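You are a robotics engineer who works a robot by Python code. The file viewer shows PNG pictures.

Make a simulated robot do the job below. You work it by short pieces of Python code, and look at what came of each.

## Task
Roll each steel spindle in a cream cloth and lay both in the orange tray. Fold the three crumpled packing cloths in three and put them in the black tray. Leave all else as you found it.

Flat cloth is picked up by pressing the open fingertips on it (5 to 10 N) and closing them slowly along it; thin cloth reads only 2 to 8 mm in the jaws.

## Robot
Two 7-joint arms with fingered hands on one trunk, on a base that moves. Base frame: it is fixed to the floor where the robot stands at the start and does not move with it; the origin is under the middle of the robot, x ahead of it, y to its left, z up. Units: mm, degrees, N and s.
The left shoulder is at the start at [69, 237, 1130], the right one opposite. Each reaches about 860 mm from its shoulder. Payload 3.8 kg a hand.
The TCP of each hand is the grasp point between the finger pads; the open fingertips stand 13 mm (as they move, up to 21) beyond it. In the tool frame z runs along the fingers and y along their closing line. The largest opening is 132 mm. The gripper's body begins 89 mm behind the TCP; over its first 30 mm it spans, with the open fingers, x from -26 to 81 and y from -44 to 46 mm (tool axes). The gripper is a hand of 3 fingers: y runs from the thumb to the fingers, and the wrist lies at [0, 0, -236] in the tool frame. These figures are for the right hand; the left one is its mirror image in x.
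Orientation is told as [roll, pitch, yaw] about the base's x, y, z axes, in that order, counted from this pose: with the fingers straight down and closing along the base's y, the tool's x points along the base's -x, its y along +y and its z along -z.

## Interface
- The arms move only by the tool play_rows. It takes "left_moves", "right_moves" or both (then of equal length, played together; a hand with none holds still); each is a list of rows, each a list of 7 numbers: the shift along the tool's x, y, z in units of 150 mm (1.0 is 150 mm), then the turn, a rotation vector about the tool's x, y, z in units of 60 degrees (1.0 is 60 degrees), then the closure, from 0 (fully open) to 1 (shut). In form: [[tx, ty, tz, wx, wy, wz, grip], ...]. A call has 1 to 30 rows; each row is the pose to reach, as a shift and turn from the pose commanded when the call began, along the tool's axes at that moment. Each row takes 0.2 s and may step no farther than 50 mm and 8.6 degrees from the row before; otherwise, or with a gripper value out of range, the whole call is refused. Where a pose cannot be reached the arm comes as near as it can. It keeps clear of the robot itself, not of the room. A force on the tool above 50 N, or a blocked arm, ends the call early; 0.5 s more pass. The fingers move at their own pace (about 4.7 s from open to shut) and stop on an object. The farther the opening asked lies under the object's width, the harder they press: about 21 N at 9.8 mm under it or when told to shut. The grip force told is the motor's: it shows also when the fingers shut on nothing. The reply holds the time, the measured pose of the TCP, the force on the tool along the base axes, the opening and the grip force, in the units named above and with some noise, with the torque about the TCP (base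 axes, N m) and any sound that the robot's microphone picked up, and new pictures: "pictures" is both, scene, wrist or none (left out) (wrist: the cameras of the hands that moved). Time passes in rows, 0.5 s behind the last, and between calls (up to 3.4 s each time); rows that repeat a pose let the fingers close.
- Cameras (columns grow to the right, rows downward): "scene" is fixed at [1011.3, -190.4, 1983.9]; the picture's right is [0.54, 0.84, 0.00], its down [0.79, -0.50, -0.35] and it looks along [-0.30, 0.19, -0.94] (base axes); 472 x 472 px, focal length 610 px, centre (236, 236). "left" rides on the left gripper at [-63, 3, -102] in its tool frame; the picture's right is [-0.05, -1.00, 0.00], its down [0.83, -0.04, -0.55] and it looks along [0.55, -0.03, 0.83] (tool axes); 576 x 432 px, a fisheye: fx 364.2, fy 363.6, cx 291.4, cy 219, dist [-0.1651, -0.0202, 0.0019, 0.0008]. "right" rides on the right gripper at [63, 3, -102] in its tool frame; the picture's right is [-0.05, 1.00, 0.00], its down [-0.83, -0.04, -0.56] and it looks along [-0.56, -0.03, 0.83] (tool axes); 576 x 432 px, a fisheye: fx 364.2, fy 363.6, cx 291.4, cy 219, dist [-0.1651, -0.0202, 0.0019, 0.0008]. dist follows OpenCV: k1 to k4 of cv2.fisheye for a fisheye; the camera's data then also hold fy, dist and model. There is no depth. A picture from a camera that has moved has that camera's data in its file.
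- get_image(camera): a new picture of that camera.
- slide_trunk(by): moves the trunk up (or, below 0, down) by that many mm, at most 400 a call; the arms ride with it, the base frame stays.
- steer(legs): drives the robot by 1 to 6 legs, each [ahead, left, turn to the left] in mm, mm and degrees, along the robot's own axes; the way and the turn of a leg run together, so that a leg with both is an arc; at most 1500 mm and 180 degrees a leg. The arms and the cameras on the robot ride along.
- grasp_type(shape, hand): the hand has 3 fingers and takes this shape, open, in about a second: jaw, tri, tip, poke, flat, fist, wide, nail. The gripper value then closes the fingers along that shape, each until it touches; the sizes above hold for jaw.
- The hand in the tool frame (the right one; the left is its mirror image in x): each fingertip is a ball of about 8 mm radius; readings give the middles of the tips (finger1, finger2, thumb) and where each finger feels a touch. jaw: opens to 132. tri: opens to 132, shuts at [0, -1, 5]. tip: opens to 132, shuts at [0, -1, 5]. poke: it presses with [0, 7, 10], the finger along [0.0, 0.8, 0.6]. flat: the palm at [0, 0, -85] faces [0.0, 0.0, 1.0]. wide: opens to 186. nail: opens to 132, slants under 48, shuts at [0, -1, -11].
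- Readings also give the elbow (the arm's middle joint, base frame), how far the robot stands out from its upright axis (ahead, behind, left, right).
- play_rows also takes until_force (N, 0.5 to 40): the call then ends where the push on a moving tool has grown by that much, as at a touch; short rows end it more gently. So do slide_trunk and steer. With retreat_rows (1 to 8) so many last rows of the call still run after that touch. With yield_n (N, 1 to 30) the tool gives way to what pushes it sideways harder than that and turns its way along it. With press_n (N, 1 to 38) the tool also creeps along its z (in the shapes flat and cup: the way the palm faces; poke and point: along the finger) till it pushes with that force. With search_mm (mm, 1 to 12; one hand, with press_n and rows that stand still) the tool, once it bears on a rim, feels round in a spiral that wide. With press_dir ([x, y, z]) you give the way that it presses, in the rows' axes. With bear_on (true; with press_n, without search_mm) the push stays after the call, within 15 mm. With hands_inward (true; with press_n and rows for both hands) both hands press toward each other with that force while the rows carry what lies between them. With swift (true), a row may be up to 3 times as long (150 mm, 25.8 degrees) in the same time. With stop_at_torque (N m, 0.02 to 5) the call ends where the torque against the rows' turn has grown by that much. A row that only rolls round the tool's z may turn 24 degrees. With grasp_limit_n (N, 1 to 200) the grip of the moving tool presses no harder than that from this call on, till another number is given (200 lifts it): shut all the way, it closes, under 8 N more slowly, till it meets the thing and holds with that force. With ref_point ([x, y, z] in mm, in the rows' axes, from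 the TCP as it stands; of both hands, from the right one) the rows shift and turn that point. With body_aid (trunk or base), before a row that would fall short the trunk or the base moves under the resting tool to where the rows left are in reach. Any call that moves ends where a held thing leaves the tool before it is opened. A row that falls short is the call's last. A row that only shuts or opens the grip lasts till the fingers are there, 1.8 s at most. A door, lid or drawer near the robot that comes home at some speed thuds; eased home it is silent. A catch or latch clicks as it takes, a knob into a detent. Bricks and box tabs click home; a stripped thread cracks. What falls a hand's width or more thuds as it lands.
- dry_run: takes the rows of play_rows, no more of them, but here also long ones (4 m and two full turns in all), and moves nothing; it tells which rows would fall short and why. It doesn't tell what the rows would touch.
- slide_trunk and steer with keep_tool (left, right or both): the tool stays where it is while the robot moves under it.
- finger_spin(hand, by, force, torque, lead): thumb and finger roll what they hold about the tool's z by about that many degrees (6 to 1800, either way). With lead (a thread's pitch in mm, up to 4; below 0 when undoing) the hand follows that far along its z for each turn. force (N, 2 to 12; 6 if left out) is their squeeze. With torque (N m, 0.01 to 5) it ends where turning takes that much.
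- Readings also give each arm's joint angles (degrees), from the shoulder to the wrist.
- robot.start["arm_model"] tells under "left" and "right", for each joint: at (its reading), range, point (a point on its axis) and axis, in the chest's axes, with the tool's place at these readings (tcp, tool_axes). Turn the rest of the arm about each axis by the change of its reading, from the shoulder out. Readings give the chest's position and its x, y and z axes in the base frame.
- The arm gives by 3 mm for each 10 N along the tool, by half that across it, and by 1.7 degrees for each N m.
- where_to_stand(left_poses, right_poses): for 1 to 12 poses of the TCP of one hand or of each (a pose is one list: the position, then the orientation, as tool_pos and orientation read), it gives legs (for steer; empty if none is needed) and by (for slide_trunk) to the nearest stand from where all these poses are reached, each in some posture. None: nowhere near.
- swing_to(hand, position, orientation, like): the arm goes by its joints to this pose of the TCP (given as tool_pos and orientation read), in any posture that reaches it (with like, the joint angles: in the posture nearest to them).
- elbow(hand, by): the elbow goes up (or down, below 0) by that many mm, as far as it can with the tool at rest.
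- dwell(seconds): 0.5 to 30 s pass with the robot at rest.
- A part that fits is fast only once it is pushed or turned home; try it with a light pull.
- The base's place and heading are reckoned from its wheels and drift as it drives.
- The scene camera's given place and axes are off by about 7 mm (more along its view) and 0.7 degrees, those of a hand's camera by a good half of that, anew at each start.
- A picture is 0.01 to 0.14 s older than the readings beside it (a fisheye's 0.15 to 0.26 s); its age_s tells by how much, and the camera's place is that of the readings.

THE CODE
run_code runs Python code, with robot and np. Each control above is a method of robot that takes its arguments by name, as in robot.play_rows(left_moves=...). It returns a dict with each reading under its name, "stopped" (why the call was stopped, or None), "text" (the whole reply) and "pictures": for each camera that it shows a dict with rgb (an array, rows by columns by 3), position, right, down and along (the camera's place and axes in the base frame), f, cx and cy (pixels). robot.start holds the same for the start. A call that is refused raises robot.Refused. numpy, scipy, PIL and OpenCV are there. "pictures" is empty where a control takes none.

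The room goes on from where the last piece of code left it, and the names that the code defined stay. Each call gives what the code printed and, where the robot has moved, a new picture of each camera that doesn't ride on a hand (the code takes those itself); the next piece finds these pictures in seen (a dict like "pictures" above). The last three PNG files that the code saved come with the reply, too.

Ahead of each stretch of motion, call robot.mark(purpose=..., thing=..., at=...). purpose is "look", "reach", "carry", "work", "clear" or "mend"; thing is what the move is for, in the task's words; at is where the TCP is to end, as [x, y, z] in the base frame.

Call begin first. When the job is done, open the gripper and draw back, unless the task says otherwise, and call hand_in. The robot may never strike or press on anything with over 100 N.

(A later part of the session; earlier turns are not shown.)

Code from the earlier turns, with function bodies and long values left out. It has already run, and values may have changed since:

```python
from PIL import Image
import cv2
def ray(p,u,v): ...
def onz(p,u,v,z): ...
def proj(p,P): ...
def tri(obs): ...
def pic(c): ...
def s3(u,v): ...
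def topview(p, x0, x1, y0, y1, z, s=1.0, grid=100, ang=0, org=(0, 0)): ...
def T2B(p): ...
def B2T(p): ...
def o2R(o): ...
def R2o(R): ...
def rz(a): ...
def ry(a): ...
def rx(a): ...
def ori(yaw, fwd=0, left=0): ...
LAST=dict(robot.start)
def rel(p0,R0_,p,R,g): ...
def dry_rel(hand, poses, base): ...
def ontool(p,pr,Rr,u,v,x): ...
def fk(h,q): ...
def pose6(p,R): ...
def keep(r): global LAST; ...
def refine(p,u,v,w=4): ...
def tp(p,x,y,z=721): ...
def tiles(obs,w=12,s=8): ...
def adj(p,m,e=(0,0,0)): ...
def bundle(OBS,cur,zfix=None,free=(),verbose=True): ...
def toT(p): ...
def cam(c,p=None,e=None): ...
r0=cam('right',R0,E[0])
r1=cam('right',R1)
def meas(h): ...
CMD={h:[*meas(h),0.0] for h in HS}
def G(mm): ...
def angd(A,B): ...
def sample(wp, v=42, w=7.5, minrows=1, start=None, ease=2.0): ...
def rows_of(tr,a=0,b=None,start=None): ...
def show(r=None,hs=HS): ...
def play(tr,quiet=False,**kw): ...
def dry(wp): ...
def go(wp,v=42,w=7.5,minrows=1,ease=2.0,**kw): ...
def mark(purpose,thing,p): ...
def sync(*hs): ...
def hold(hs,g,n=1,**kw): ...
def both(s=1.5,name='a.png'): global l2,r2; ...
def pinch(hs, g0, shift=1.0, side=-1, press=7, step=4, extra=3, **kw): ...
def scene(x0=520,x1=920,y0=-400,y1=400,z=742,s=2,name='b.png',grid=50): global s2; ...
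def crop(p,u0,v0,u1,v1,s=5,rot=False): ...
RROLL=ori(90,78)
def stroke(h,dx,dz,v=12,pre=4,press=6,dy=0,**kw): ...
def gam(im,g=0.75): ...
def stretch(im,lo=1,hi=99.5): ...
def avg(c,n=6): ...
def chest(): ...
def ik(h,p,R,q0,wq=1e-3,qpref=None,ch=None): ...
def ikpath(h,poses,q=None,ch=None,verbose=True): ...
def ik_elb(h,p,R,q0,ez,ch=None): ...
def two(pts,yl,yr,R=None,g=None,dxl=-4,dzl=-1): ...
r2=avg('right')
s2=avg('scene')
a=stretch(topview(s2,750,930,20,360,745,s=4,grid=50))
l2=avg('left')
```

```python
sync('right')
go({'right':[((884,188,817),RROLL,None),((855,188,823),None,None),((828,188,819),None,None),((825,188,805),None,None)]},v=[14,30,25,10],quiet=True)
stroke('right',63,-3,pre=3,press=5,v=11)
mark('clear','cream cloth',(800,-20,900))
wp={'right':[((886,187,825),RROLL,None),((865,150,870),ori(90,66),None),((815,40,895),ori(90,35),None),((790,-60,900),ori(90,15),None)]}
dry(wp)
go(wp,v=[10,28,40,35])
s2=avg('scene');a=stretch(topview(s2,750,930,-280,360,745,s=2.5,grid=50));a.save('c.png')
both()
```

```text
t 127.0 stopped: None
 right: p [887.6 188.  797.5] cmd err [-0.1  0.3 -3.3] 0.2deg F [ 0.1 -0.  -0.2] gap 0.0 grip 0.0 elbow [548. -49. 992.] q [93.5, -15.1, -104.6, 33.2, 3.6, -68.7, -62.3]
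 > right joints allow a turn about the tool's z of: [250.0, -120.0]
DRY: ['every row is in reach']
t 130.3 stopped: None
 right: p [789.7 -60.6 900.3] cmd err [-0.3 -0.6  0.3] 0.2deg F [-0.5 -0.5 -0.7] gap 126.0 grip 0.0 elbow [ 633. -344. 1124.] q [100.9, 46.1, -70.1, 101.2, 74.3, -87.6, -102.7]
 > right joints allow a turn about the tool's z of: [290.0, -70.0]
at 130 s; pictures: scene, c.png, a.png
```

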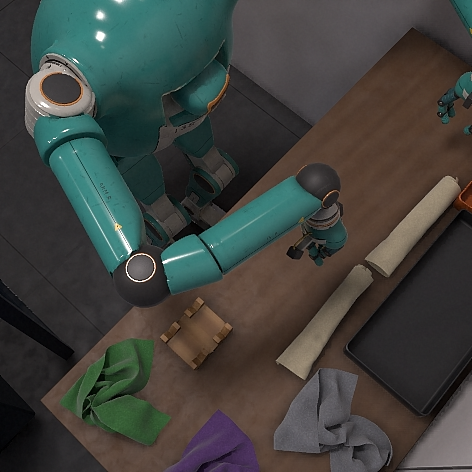

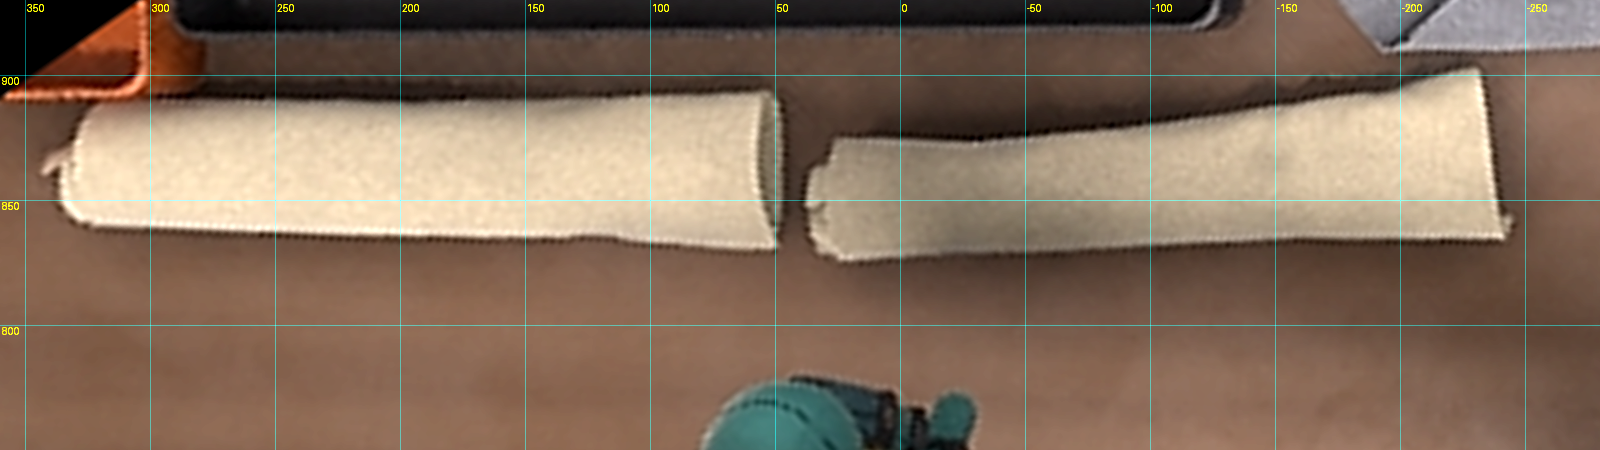

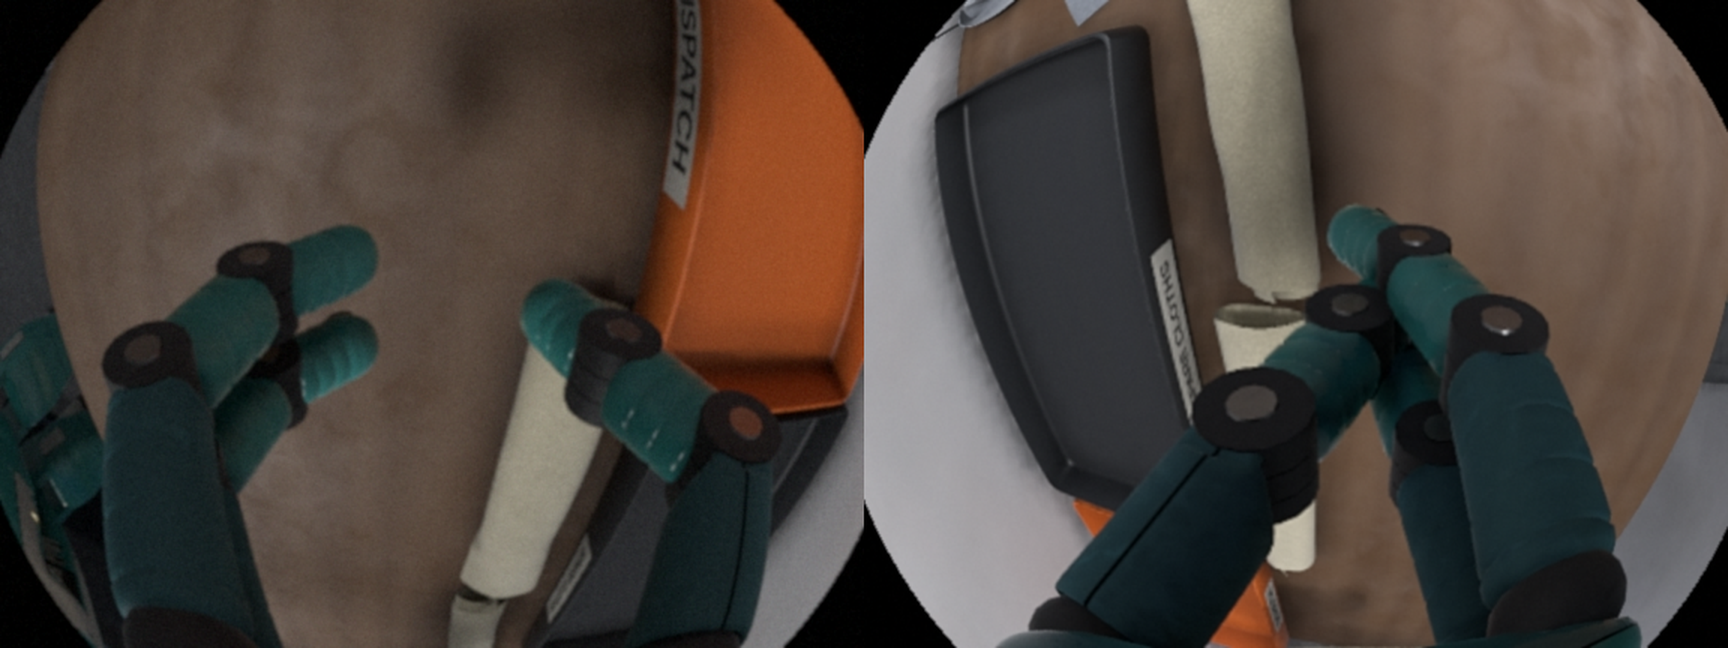

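```python
def cam_at(c,p,R):
    # camera of a hand at an earlier tool pose (table frame)
    q=cam(c);p1,R1=meas(c);o=dict(q);D=R@R1.T
    o['position']=p+D@(q['position']-p1)
    for k in('right','down','along'): o[k]=D@q[k]
    return o
q=cam_at('right',np.array([706.9,188.3,805.7]),RROLL)
for a in [(1349,552),(1310,555),(1343,265),(1280,260)]:
    o,d=ray(q,(a[0]-864)/1.5,a[1]/1.5);print((o+d*(893-o[0])/d[0]).round(0))
r=keep(robot.grasp_type(shape='jaw',hand='right'));CMD['right'][2]=0.0
mark('reach','rolled spindle',(858,190,758))
r=keep(robot.steer(legs=[[135,0,0]]));sync();show(r);print(LAST['robot x, y, heading'],LAST['stands out'])
both()
Image.fromarray(np.vstack([np.array(topview(p,780,1180,-400,650,778,s=1.5,grid=50)) for p in (l2,r2)])).save('b.png')
```

```text
[893. 610. 739.]
[893. 599. 781.]
[893. 279. 747.]
[893. 269. 786.]
t 133.1 stopped: None
 left: p [924.1 381.1 857.7] cmd err [0. 0. 0.] 0.0deg F [ 0.2 -0.1 -0.1] gap 31.8 grip 0.1 elbow [ 649.  495. 1105.] q [76.5, 75.6, -53.6, 86.6, -92.9, 88.2, 28.1]
 right: p [924.4 -58.9 900.4] cmd err [0. 0. 0.] 0.0deg F [-0.7 -0.2 -0.6] gap 131.6 grip 0.0 elbow [ 769. -342. 1124.] q [101.0, 45.9, -70.1, 101.0, 74.2, -87.7, -102.7]
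[380.4, 96.5, 15.5] [620.0, 280.0, 560.0, 400.0]
at 133 s; pictures: scene, a.png, b.png
```

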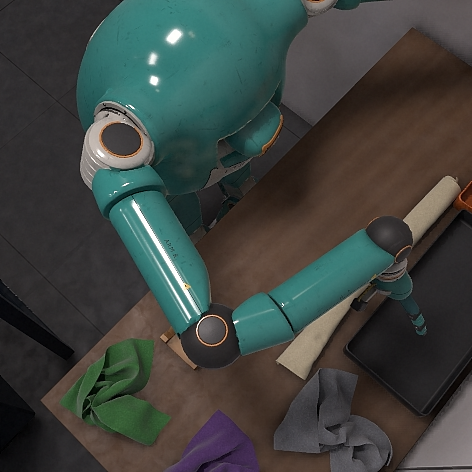

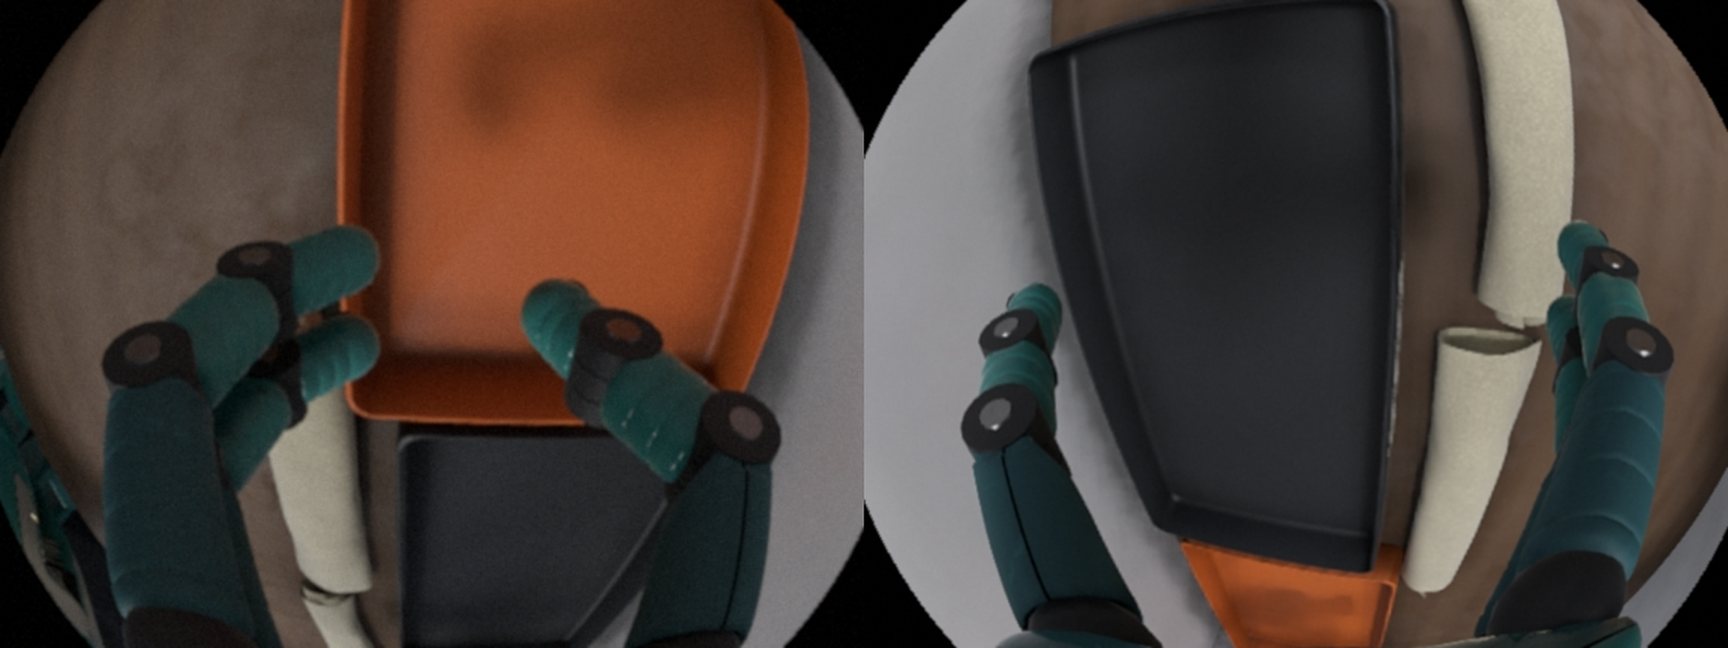

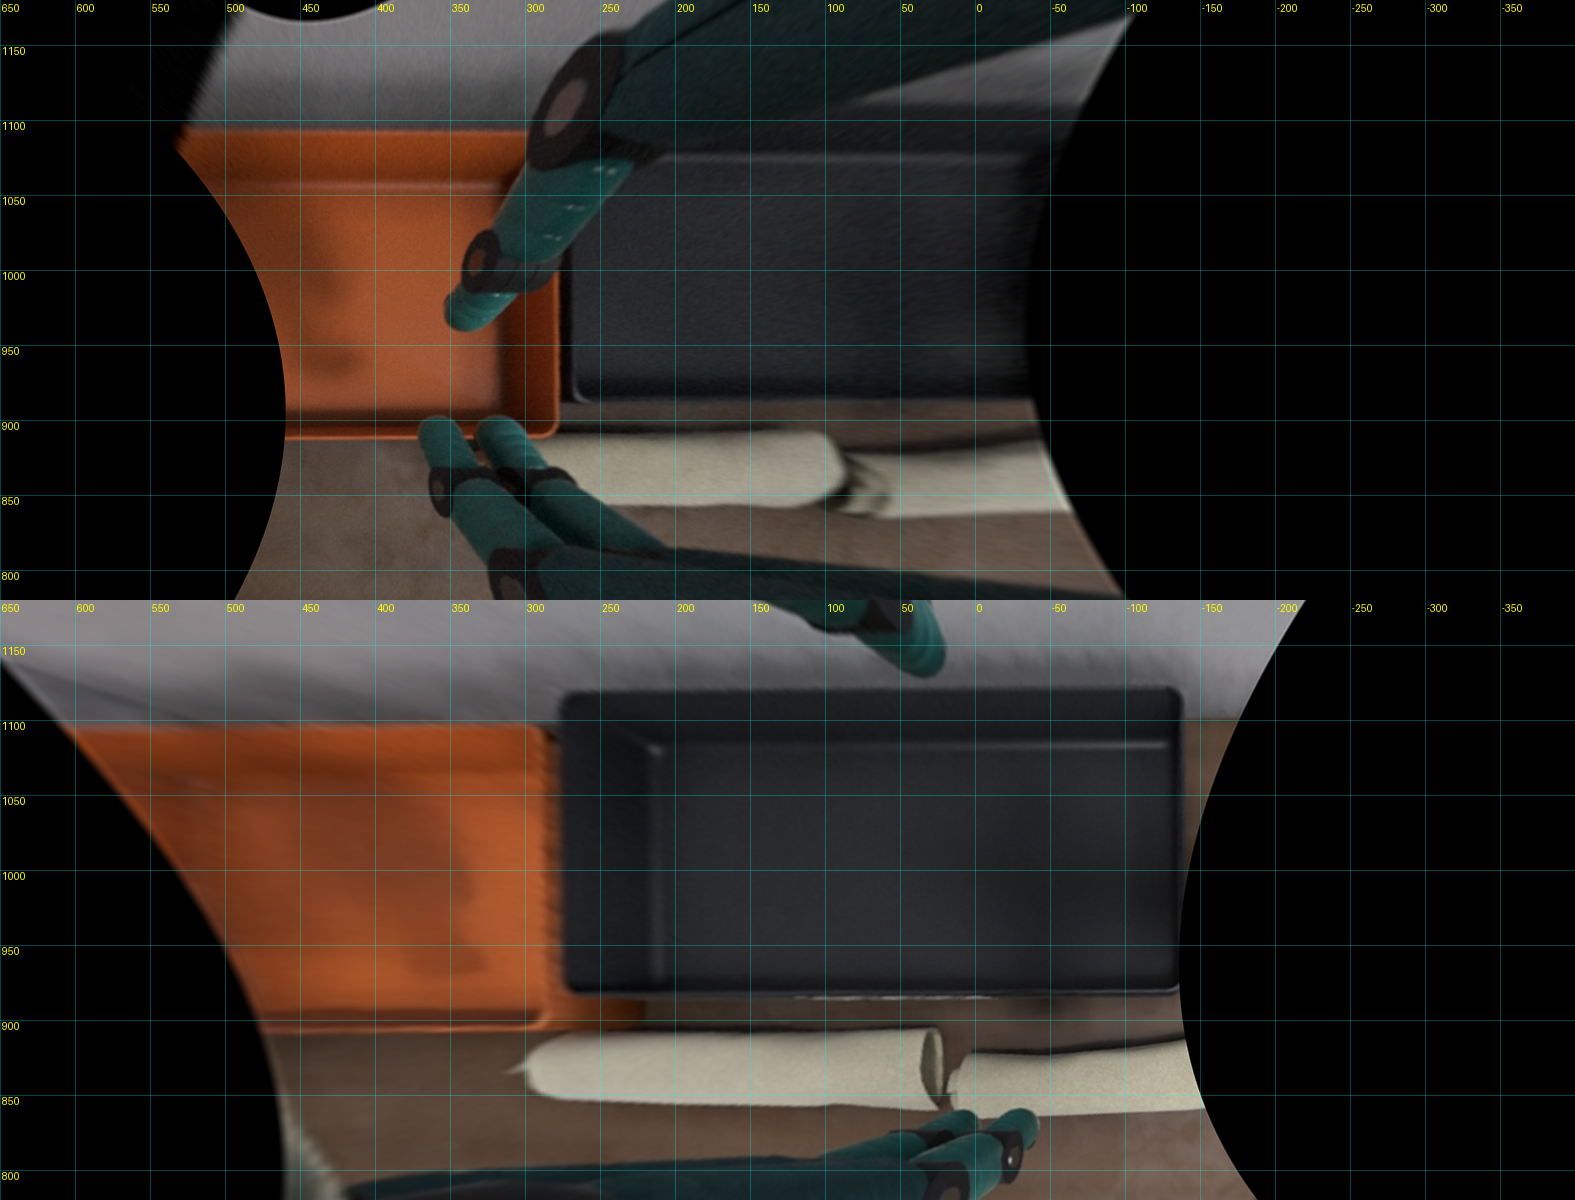

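```python
def persp(p,dirv,W=800,H=600,f=400):
    a=np.array(dirv,float);a/=np.linalg.norm(a);rt=np.cross(a,[0,0,1.]);rt/=np.linalg.norm(rt);dn=np.cross(a,rt)
    u,v=np.meshgrid(np.arange(W)-W/2,np.arange(H)-H/2)
    P=p['position']+(a[None,None]*f+u[...,None]*rt+v[...,None]*dn).reshape(-1,3)
    uv=proj(p,P).reshape(H,W,2).astype(np.float32)
    q=dict(position=p['position'],right=rt,down=dn,along=a,f=f,cx=W/2,cy=H/2,rgb=cv2.remap(p['rgb'],uv[...,0],uv[...,1],cv2.INTER_CUBIC))
    return q
pa=persp(r0,(0.45,-0.7,-0.7),f=600);pb=persp(r1,(0.3,-0.75,-0.6),f=600)
gam(Image.fromarray(np.hstack([pa['rgb'],pb['rgb']])),0.6).save('a.png')
gam(Image.fromarray(np.hstack([np.array(topview(p,0,1500,-1700,-300,0,s=0.55)) for p in (r0,r1)])),0.6).save('b.png')
```

```text
at 133 s; pictures: a.png, b.png
```

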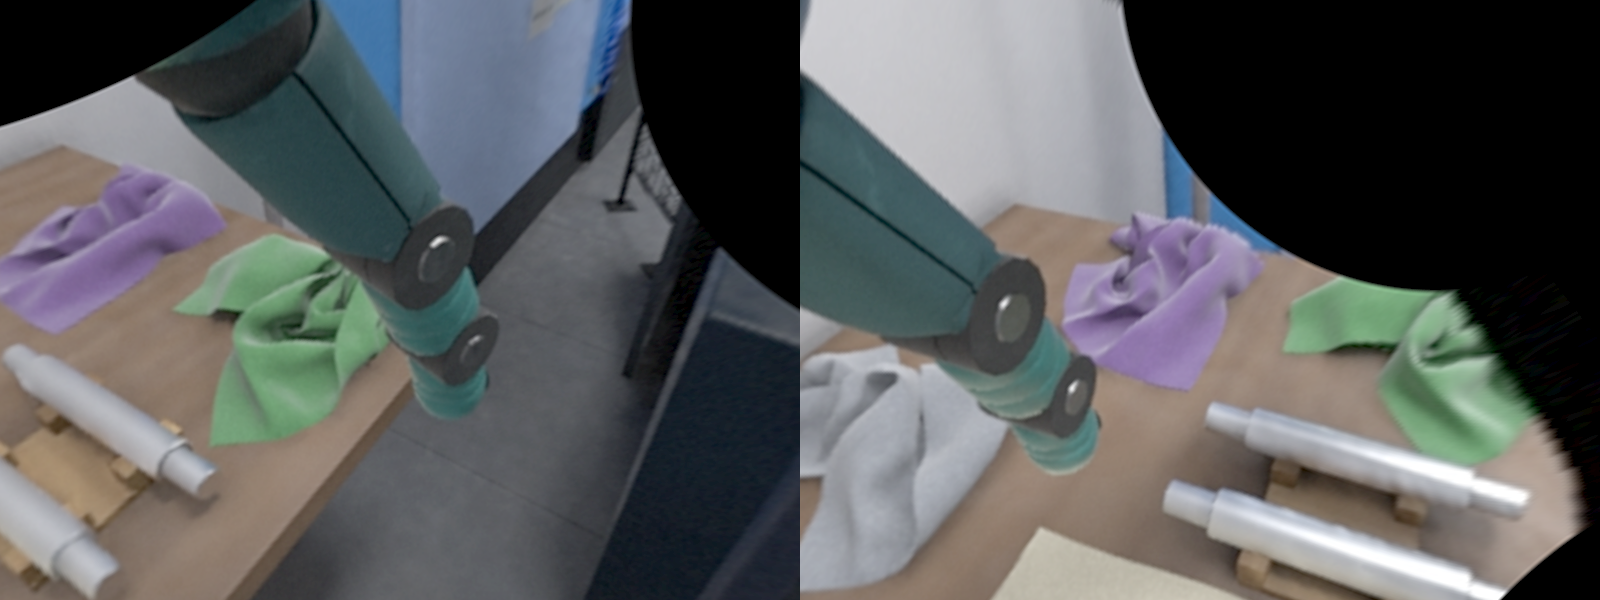

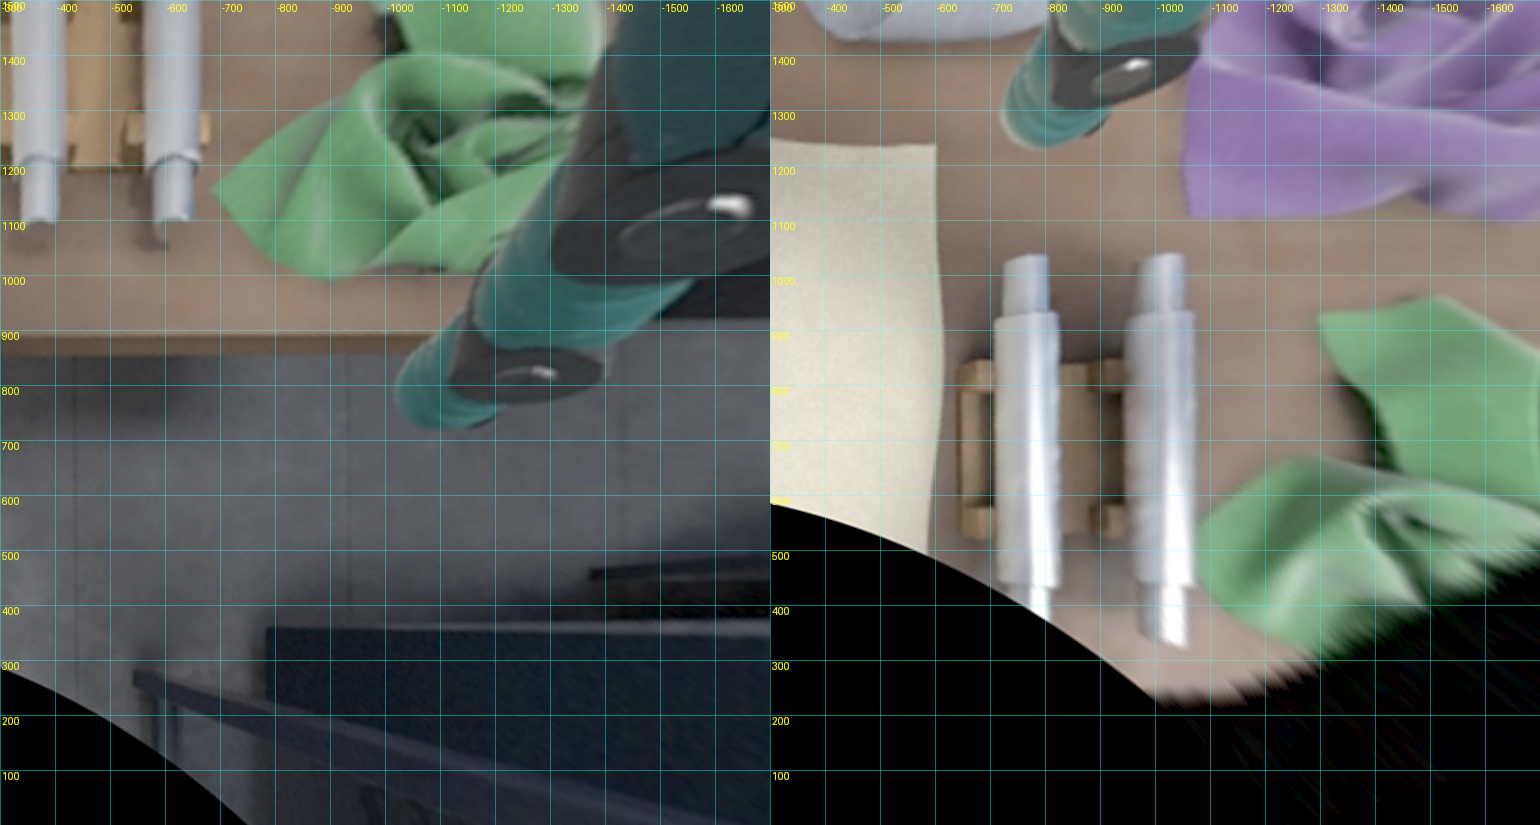

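```python
wp={'left':[((905,320,855),None,G(60)),((860,200,835),ori(90,4),None),((855,192,805),None,None)],
    'right':[((880,-150,915),ori(70,12),G(70)),((800,-330,940),ori(15,3),None),((790,-370,945),ori(0,0),None)]}
dry(wp)
go(wp,v=[38,38,18])
both()
Image.fromarray(np.hstack([np.array(topview(l2,780,960,0,380,758,s=2,grid=20))])).save('b.png')
r2=avg('right');topview(r2,700,1150,-680,-100,748,s=2,grid=50).save('c.png')
```

```text
DRY: ['every row is in reach']
t 136.3 stopped: None
 left: p [855.2 191.9 804.6] cmd err [ 0.2 -0.1 -0.4] 0.2deg F [ 0.3 -0.1  0. ] gap 59.8 grip 0.0 elbow [ 687.  450. 1052.] q [75.5, 61.8, -58.6, 112.4, -107.0, 87.4, 65.1]
 right: p [ 790.8 -370.4  944.6] cmd err [ 0.8 -0.4 -0.4] 0.2deg F [-0.  -0.4 -0.1] gap 69.6 grip 0.1 elbow [ 546. -543. 1203.] q [81.9, 102.8, -57.4, 120.7, 102.9, -84.3, -49.1]
 > left joints allow a turn about the tool's z of: [240.0, -110.0]
 > right joints allow a turn about the tool's z of: [220.0, -120.0]
at 136 s; pictures: scene, a.png, b.png, c.png
```

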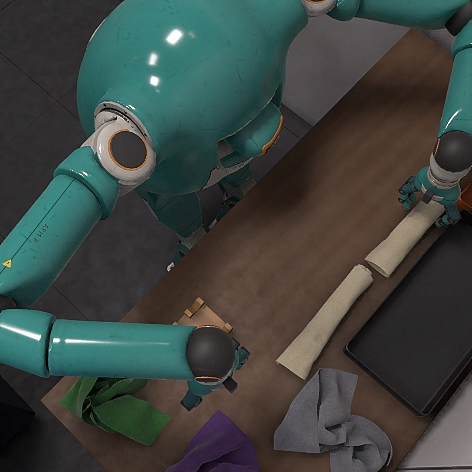

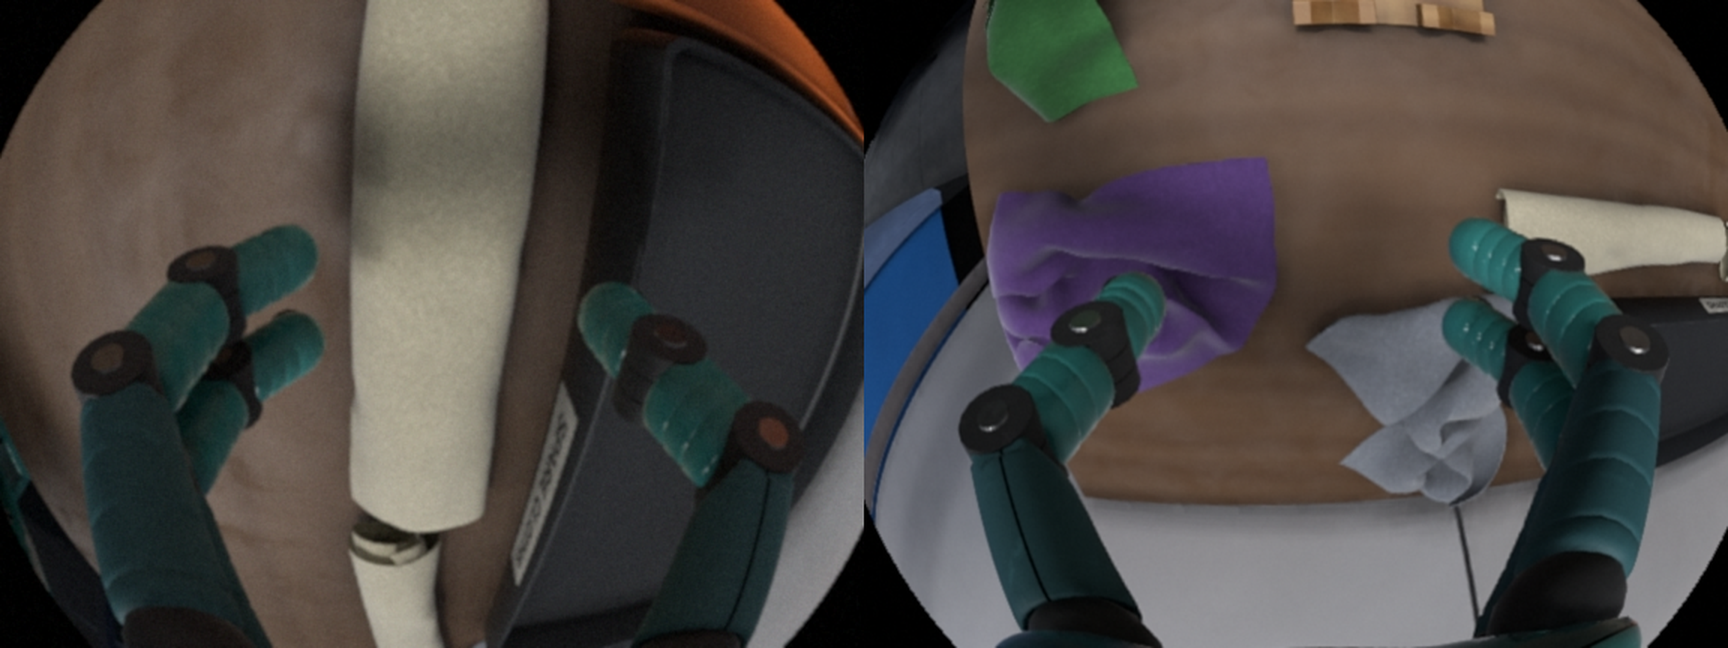

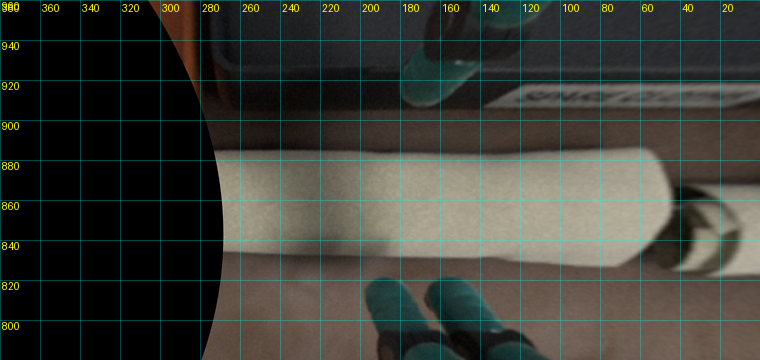

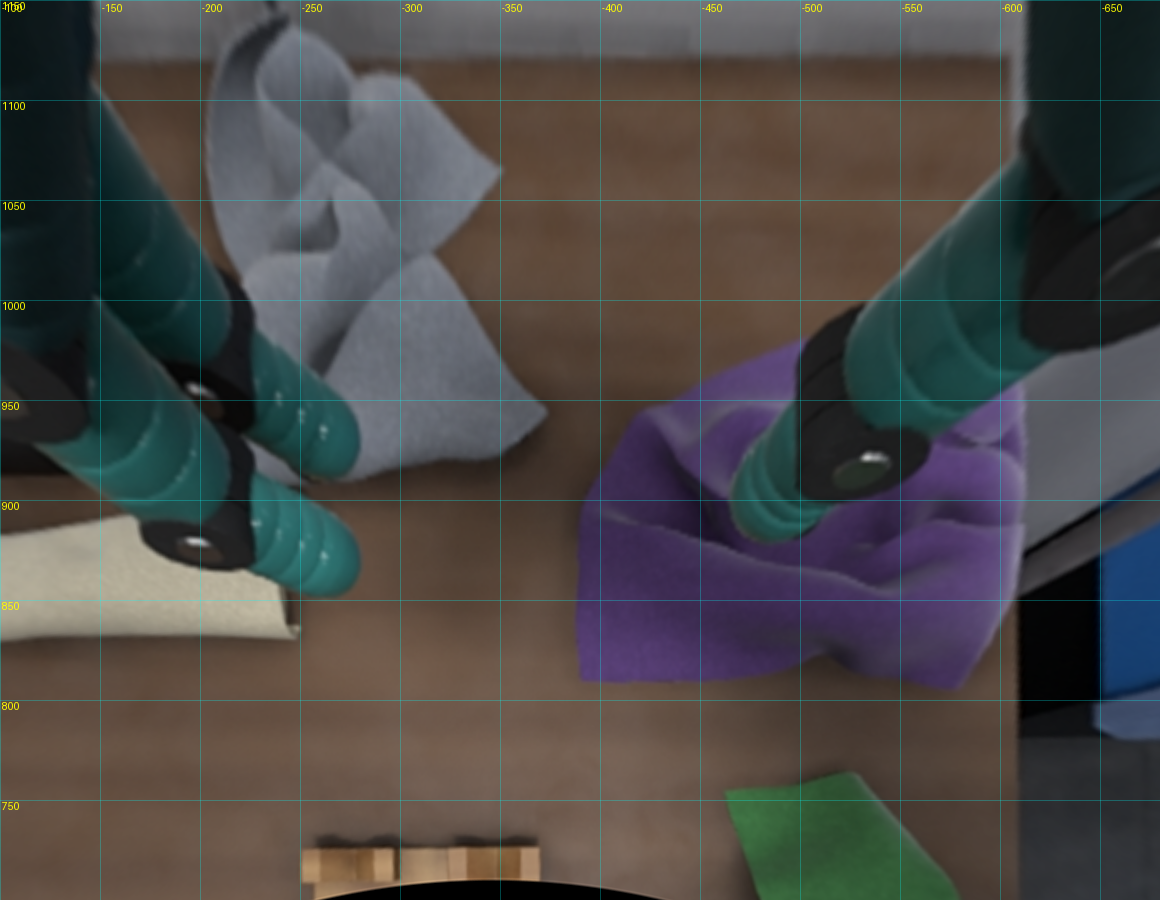

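```python
R2g=r2
go({'left':[((852,192,757.5),None,G(57))]},v=16)
hold('left',G(14),2)
print(LAST['left_fingertips'])
l2=cam('left');Image.fromarray(l2['rgb']).resize((1152,864)).save('a.png')
```

```text
t 137.5 stopped: None
 left: p [852.3 191.9 757.2] cmd err [ 0.3 -0.1 -0.3] 0.3deg F [0.2 0.  0. ] gap 57.0 grip 0.1 elbow [ 682.  446. 1028.] q [71.4, 59.5, -61.1, 109.9, -112.2, 83.3, 64.4]
 > left joints allow a turn about the tool's z of: [240.0, -130.0]
t 138.7 stopped: None
 left: p [852.6 192.  757.3] cmd err [ 0.6 -0.  -0.2] 0.3deg F [ 0.3  0.1 -0.1] gap 26.6 grip 20.9 elbow [ 682.  446. 1028.] q [71.5, 59.5, -61.1, 109.9, -112.2, 83.3, 64.4]
 > left_touch: [[-10.7, 13.9, 5.3], [11.8, 14.9, 5.5], -]
 > left joints allow a turn about the tool's z of: [240.0, -130.0]
[[-11.9, 21.4, 5.4], [12.2, 21.1, 4.6], [0.0, -22.8, 4.2]]
at 139 s; pictures: scene, a.png
```

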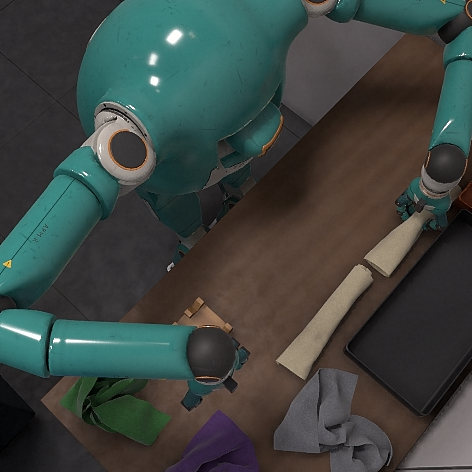

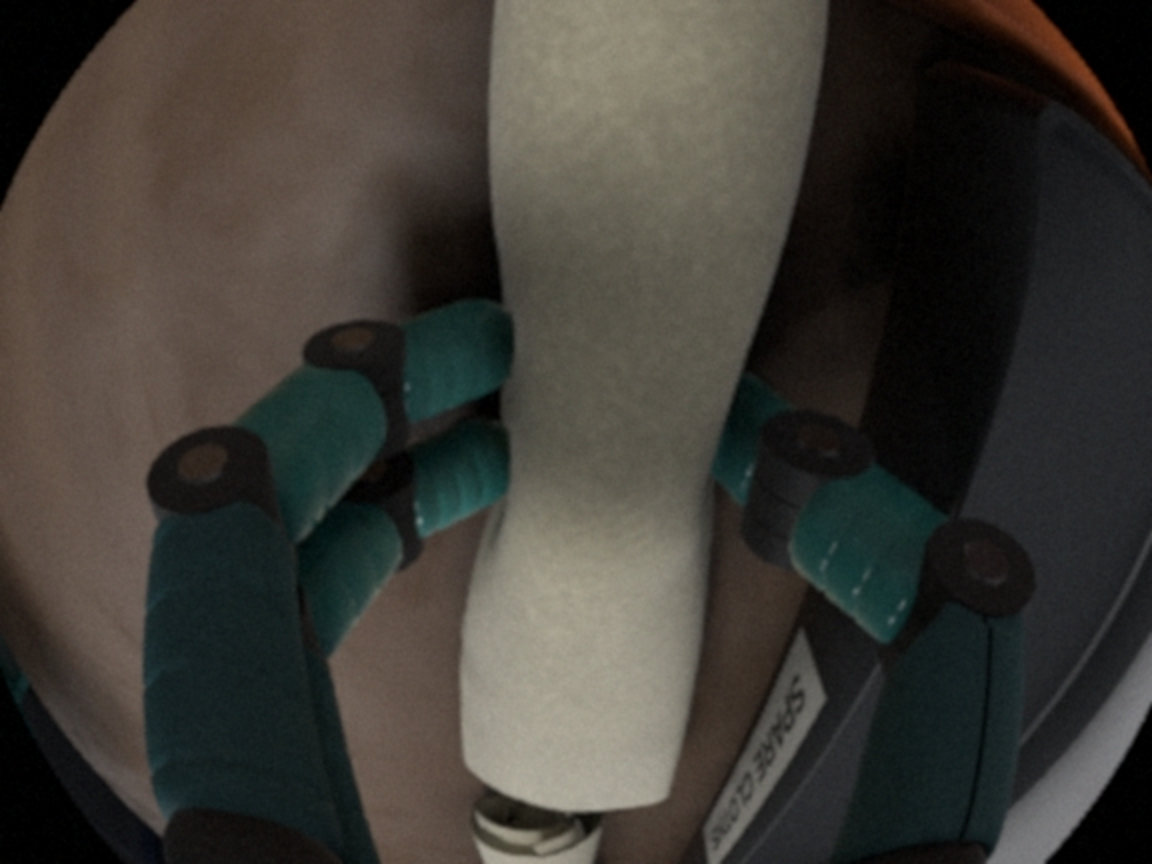

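```python
mark('carry','rolled spindle',(1032,446,760))
go({'left':[((848,192,785),None,None)]},v=12)
print(LAST['left_fingertips'],LAST['left_wrist_torque'])
both()
```

```text
t 140.0 stopped: None
 left: p [848.4 192.1 785. ] cmd err [0.4 0.1 0. ] 0.2deg F [ 0.1 -0.  -0.4] gap 9.8 grip 4.4 elbow [ 684.  451. 1045.] q [74.0, 61.7, -60.5, 112.9, -109.0, 85.2, 65.8]
 > left joints allow a turn about the tool's z of: [240.0, -110.0]
[[-11.5, 8.5, 3.2], [12.5, 8.6, 3.3], [-0.2, -6.2, 0.9]] [0.0, 0.01, 0.0]
at 140 s; pictures: scene, a.png
```

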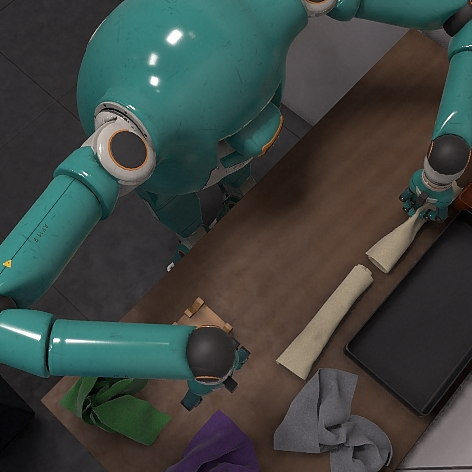

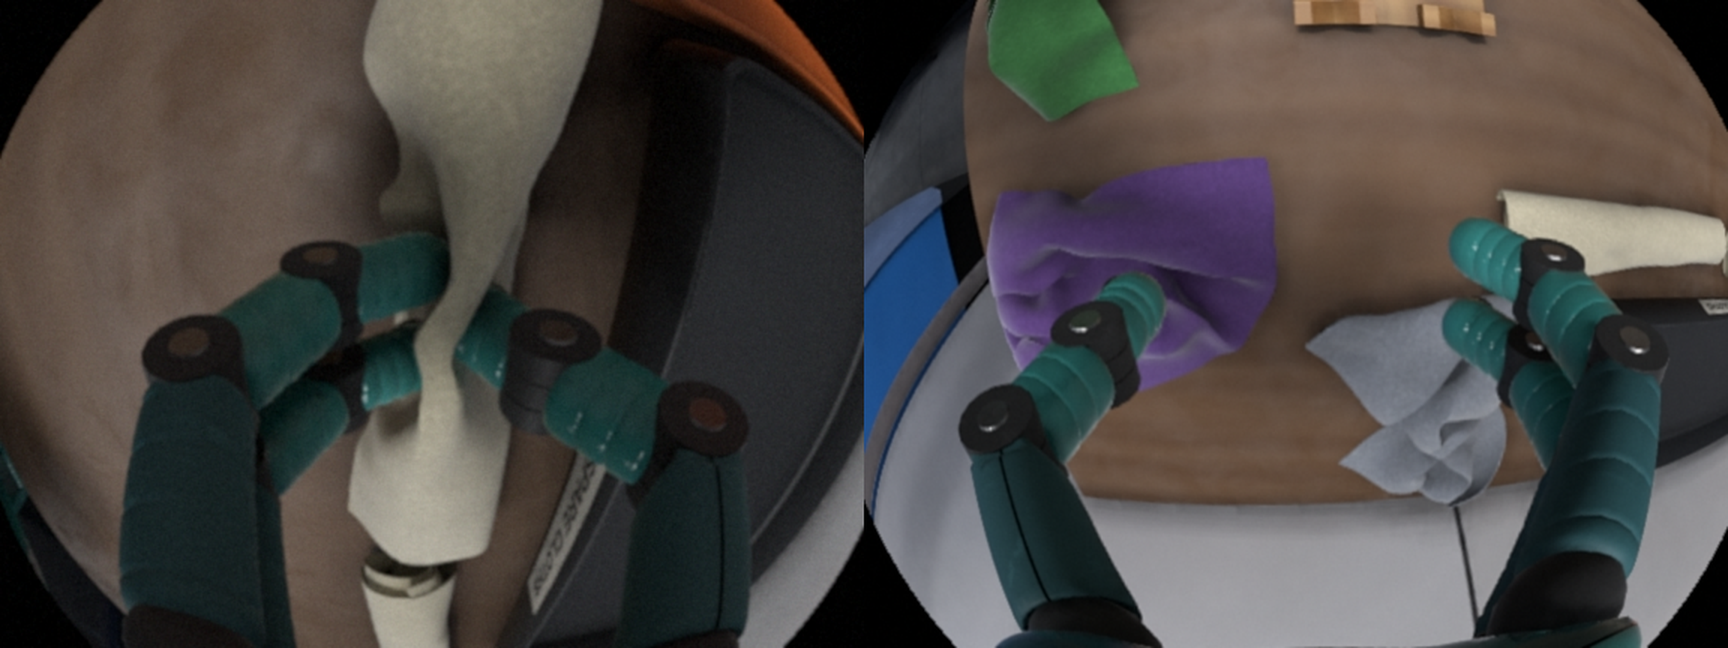

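```python
mark('mend','rolled spindle',(851,192,753))
go({'left':[((851,192,778),None,G(57))]},v=1.5,ease=0,minrows=7,quiet=True)
go({'left':[((851,192,755),None,None)]},v=10)
both()
Image.fromarray(np.hstack([np.array(topview(l2,780,960,0,380,756,s=2.5,grid=20))])).save('b.png')
```

```text
t 143.0 stopped: None
 left: p [851.  192.  754.8] cmd err [ 0.  -0.  -0.2] 0.3deg F [ 0.1 -0.2  0.4] gap 56.7 grip 0.0 elbow [ 682.  447. 1029.] q [71.8, 59.8, -62.1, 110.1, -112.1, 82.6, 64.7]
 > left joints allow a turn about the tool's z of: [240.0, -130.0]
at 143 s; pictures: scene, a.png, b.png
```

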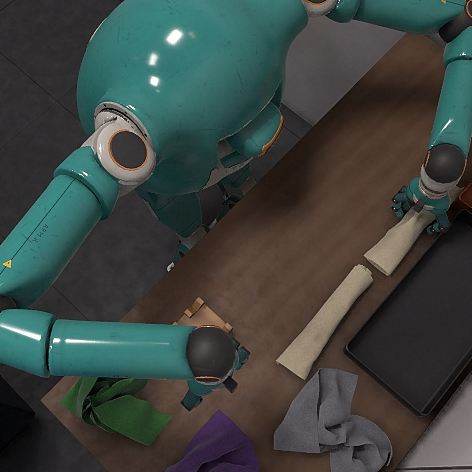

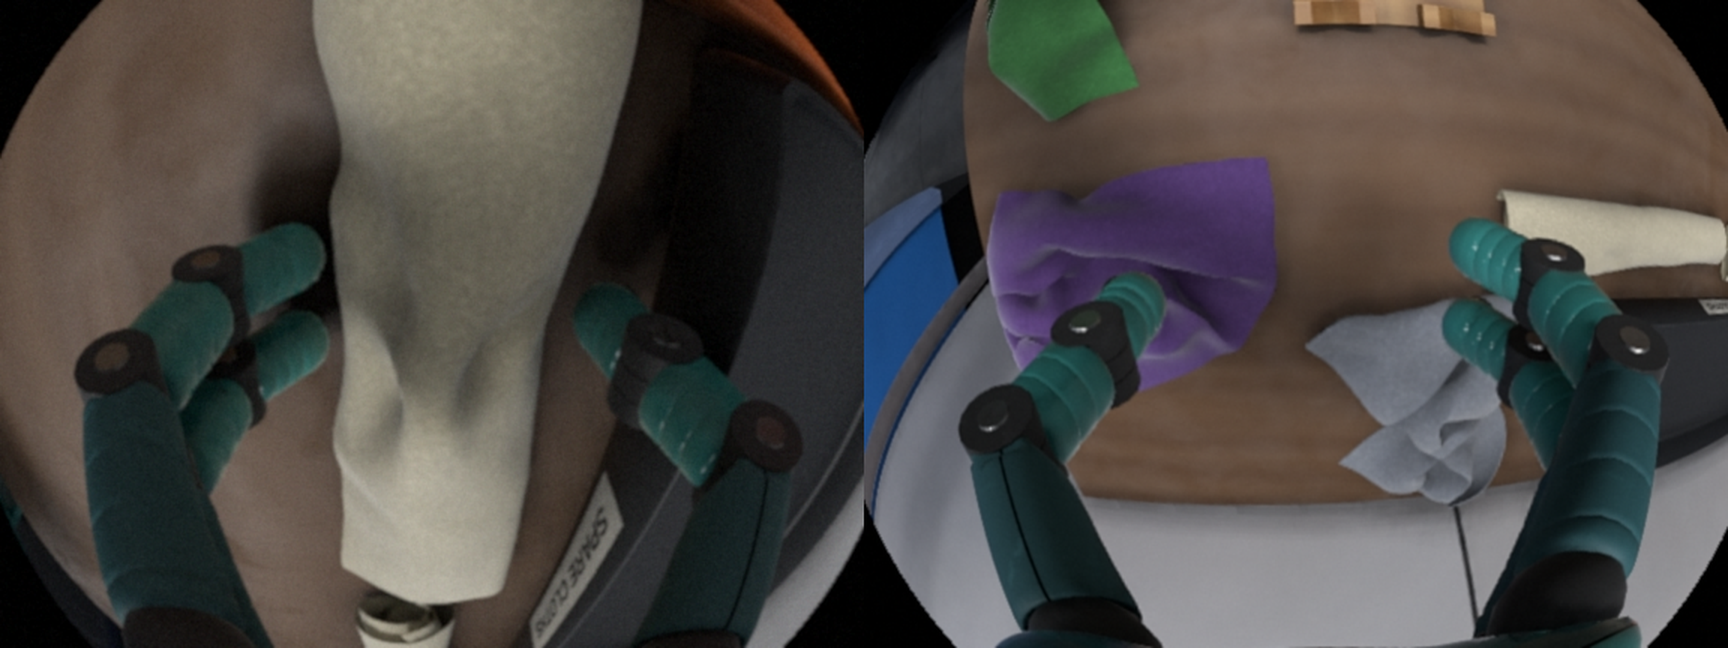

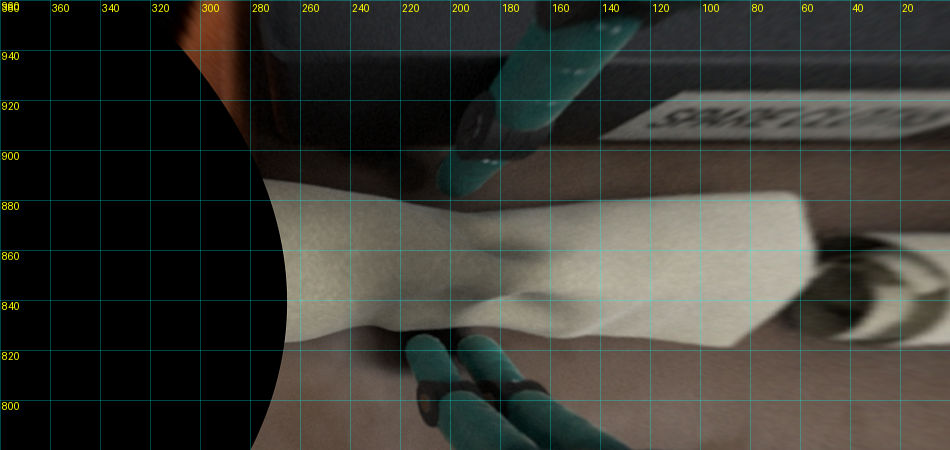

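```python
go({'left':[((850,192,753),ori(90,0.5),G(54))]},v=3,ease=0,quiet=True)
hold('left',None,3,press_n=4)
sync('left')
p,R,_=CMD['left']
play({'left':[(p,R,G(g)) for g in (48,42,36,30,24,18,12,6,0,0,0)]},press_n=3);sync('left')
print(LAST['left_fingertips'])
l2=cam('left');Image.fromarray(l2['rgb']).resize((1152,864)).save('a.png')
```

```text
t 144.8 stopped: None
 left: p [850.2 191.6 752.1] cmd err [ 0.2 -0.4 -0.9] 0.3deg F [-1.1  0.7  4.3] gap 54.2 grip 0.1 elbow [ 687.  441. 1028.] q [72.5, 58.6, -62.1, 107.1, -109.3, 83.9, 62.7]
 > left_touch: [[-10.5, 35.5, 14.2], [13.1, 34.9, 14.4], [0.1, -59.7, -28.9]]
 > left joints allow a turn about the tool's z of: [240.0, -130.0]
t 148.5 stopped: None
 left: p [849.2 191.9 750.3] cmd err [-1.   0.4 -1.8] 0.6deg F [-3.7  0.7  4.3] gap 22.0 grip 20.9 elbow [ 687.  441. 1027.] q [72.4, 58.4, -62.1, 106.6, -108.8, 84.0, 62.3]
 > left_touch: [[-9.3, 15.3, 12.5], [12.5, 16.5, 12.1], -]
 > left joints allow a turn about the tool's z of: [240.0, -130.0]
[[-12.4, 16.5, 3.9], [11.8, 17.7, 3.8], [0.1, -14.4, 1.8]]
at 148 s; pictures: scene, a.png
```

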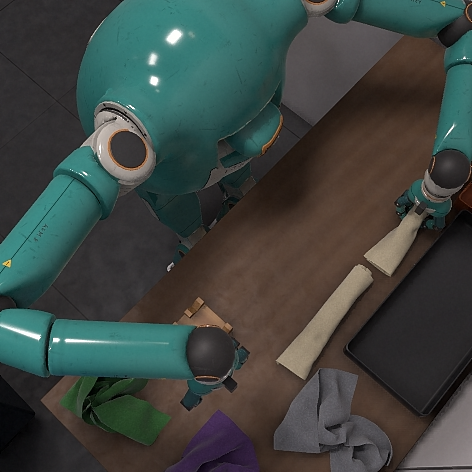

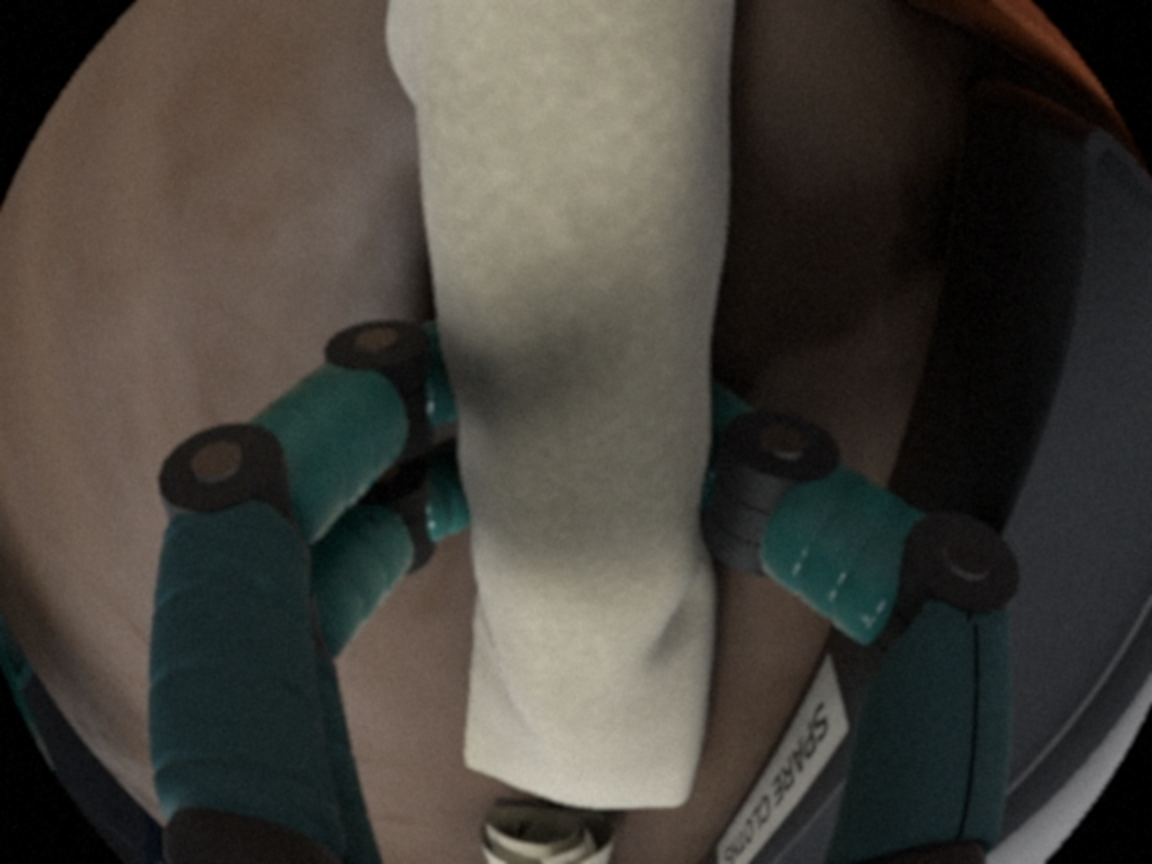

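```python
mark('carry','rolled spindle',(1032,446,756))
go({'left':[((847,192,780),ori(90,0.5),None)]},v=12)
print(LAST['left_fingertips'],LAST['left_wrist_torque'])
both();scene(750,1000,-280,400,750,2.2)
```

```text
t 149.8 stopped: None
 left: p [848.7 192.8 779. ] cmd err [ 1.7  0.8 -1. ] 0.2deg F [ 0.4 -0.  -7.4] gap 12.9 grip 20.9 elbow [ 688.  445. 1041.] q [74.2, 60.2, -60.4, 109.5, -106.6, 86.6, 63.6]
 > left joints allow a turn about the tool's z of: [240.0, -110.0]
[[-11.8, 6.9, 1.3], [12.0, 15.1, 5.2], [-1.0, -8.8, 0.8]] [0.07, 0.03, -0.02]
at 150 s; pictures: scene, a.png, b.png
```

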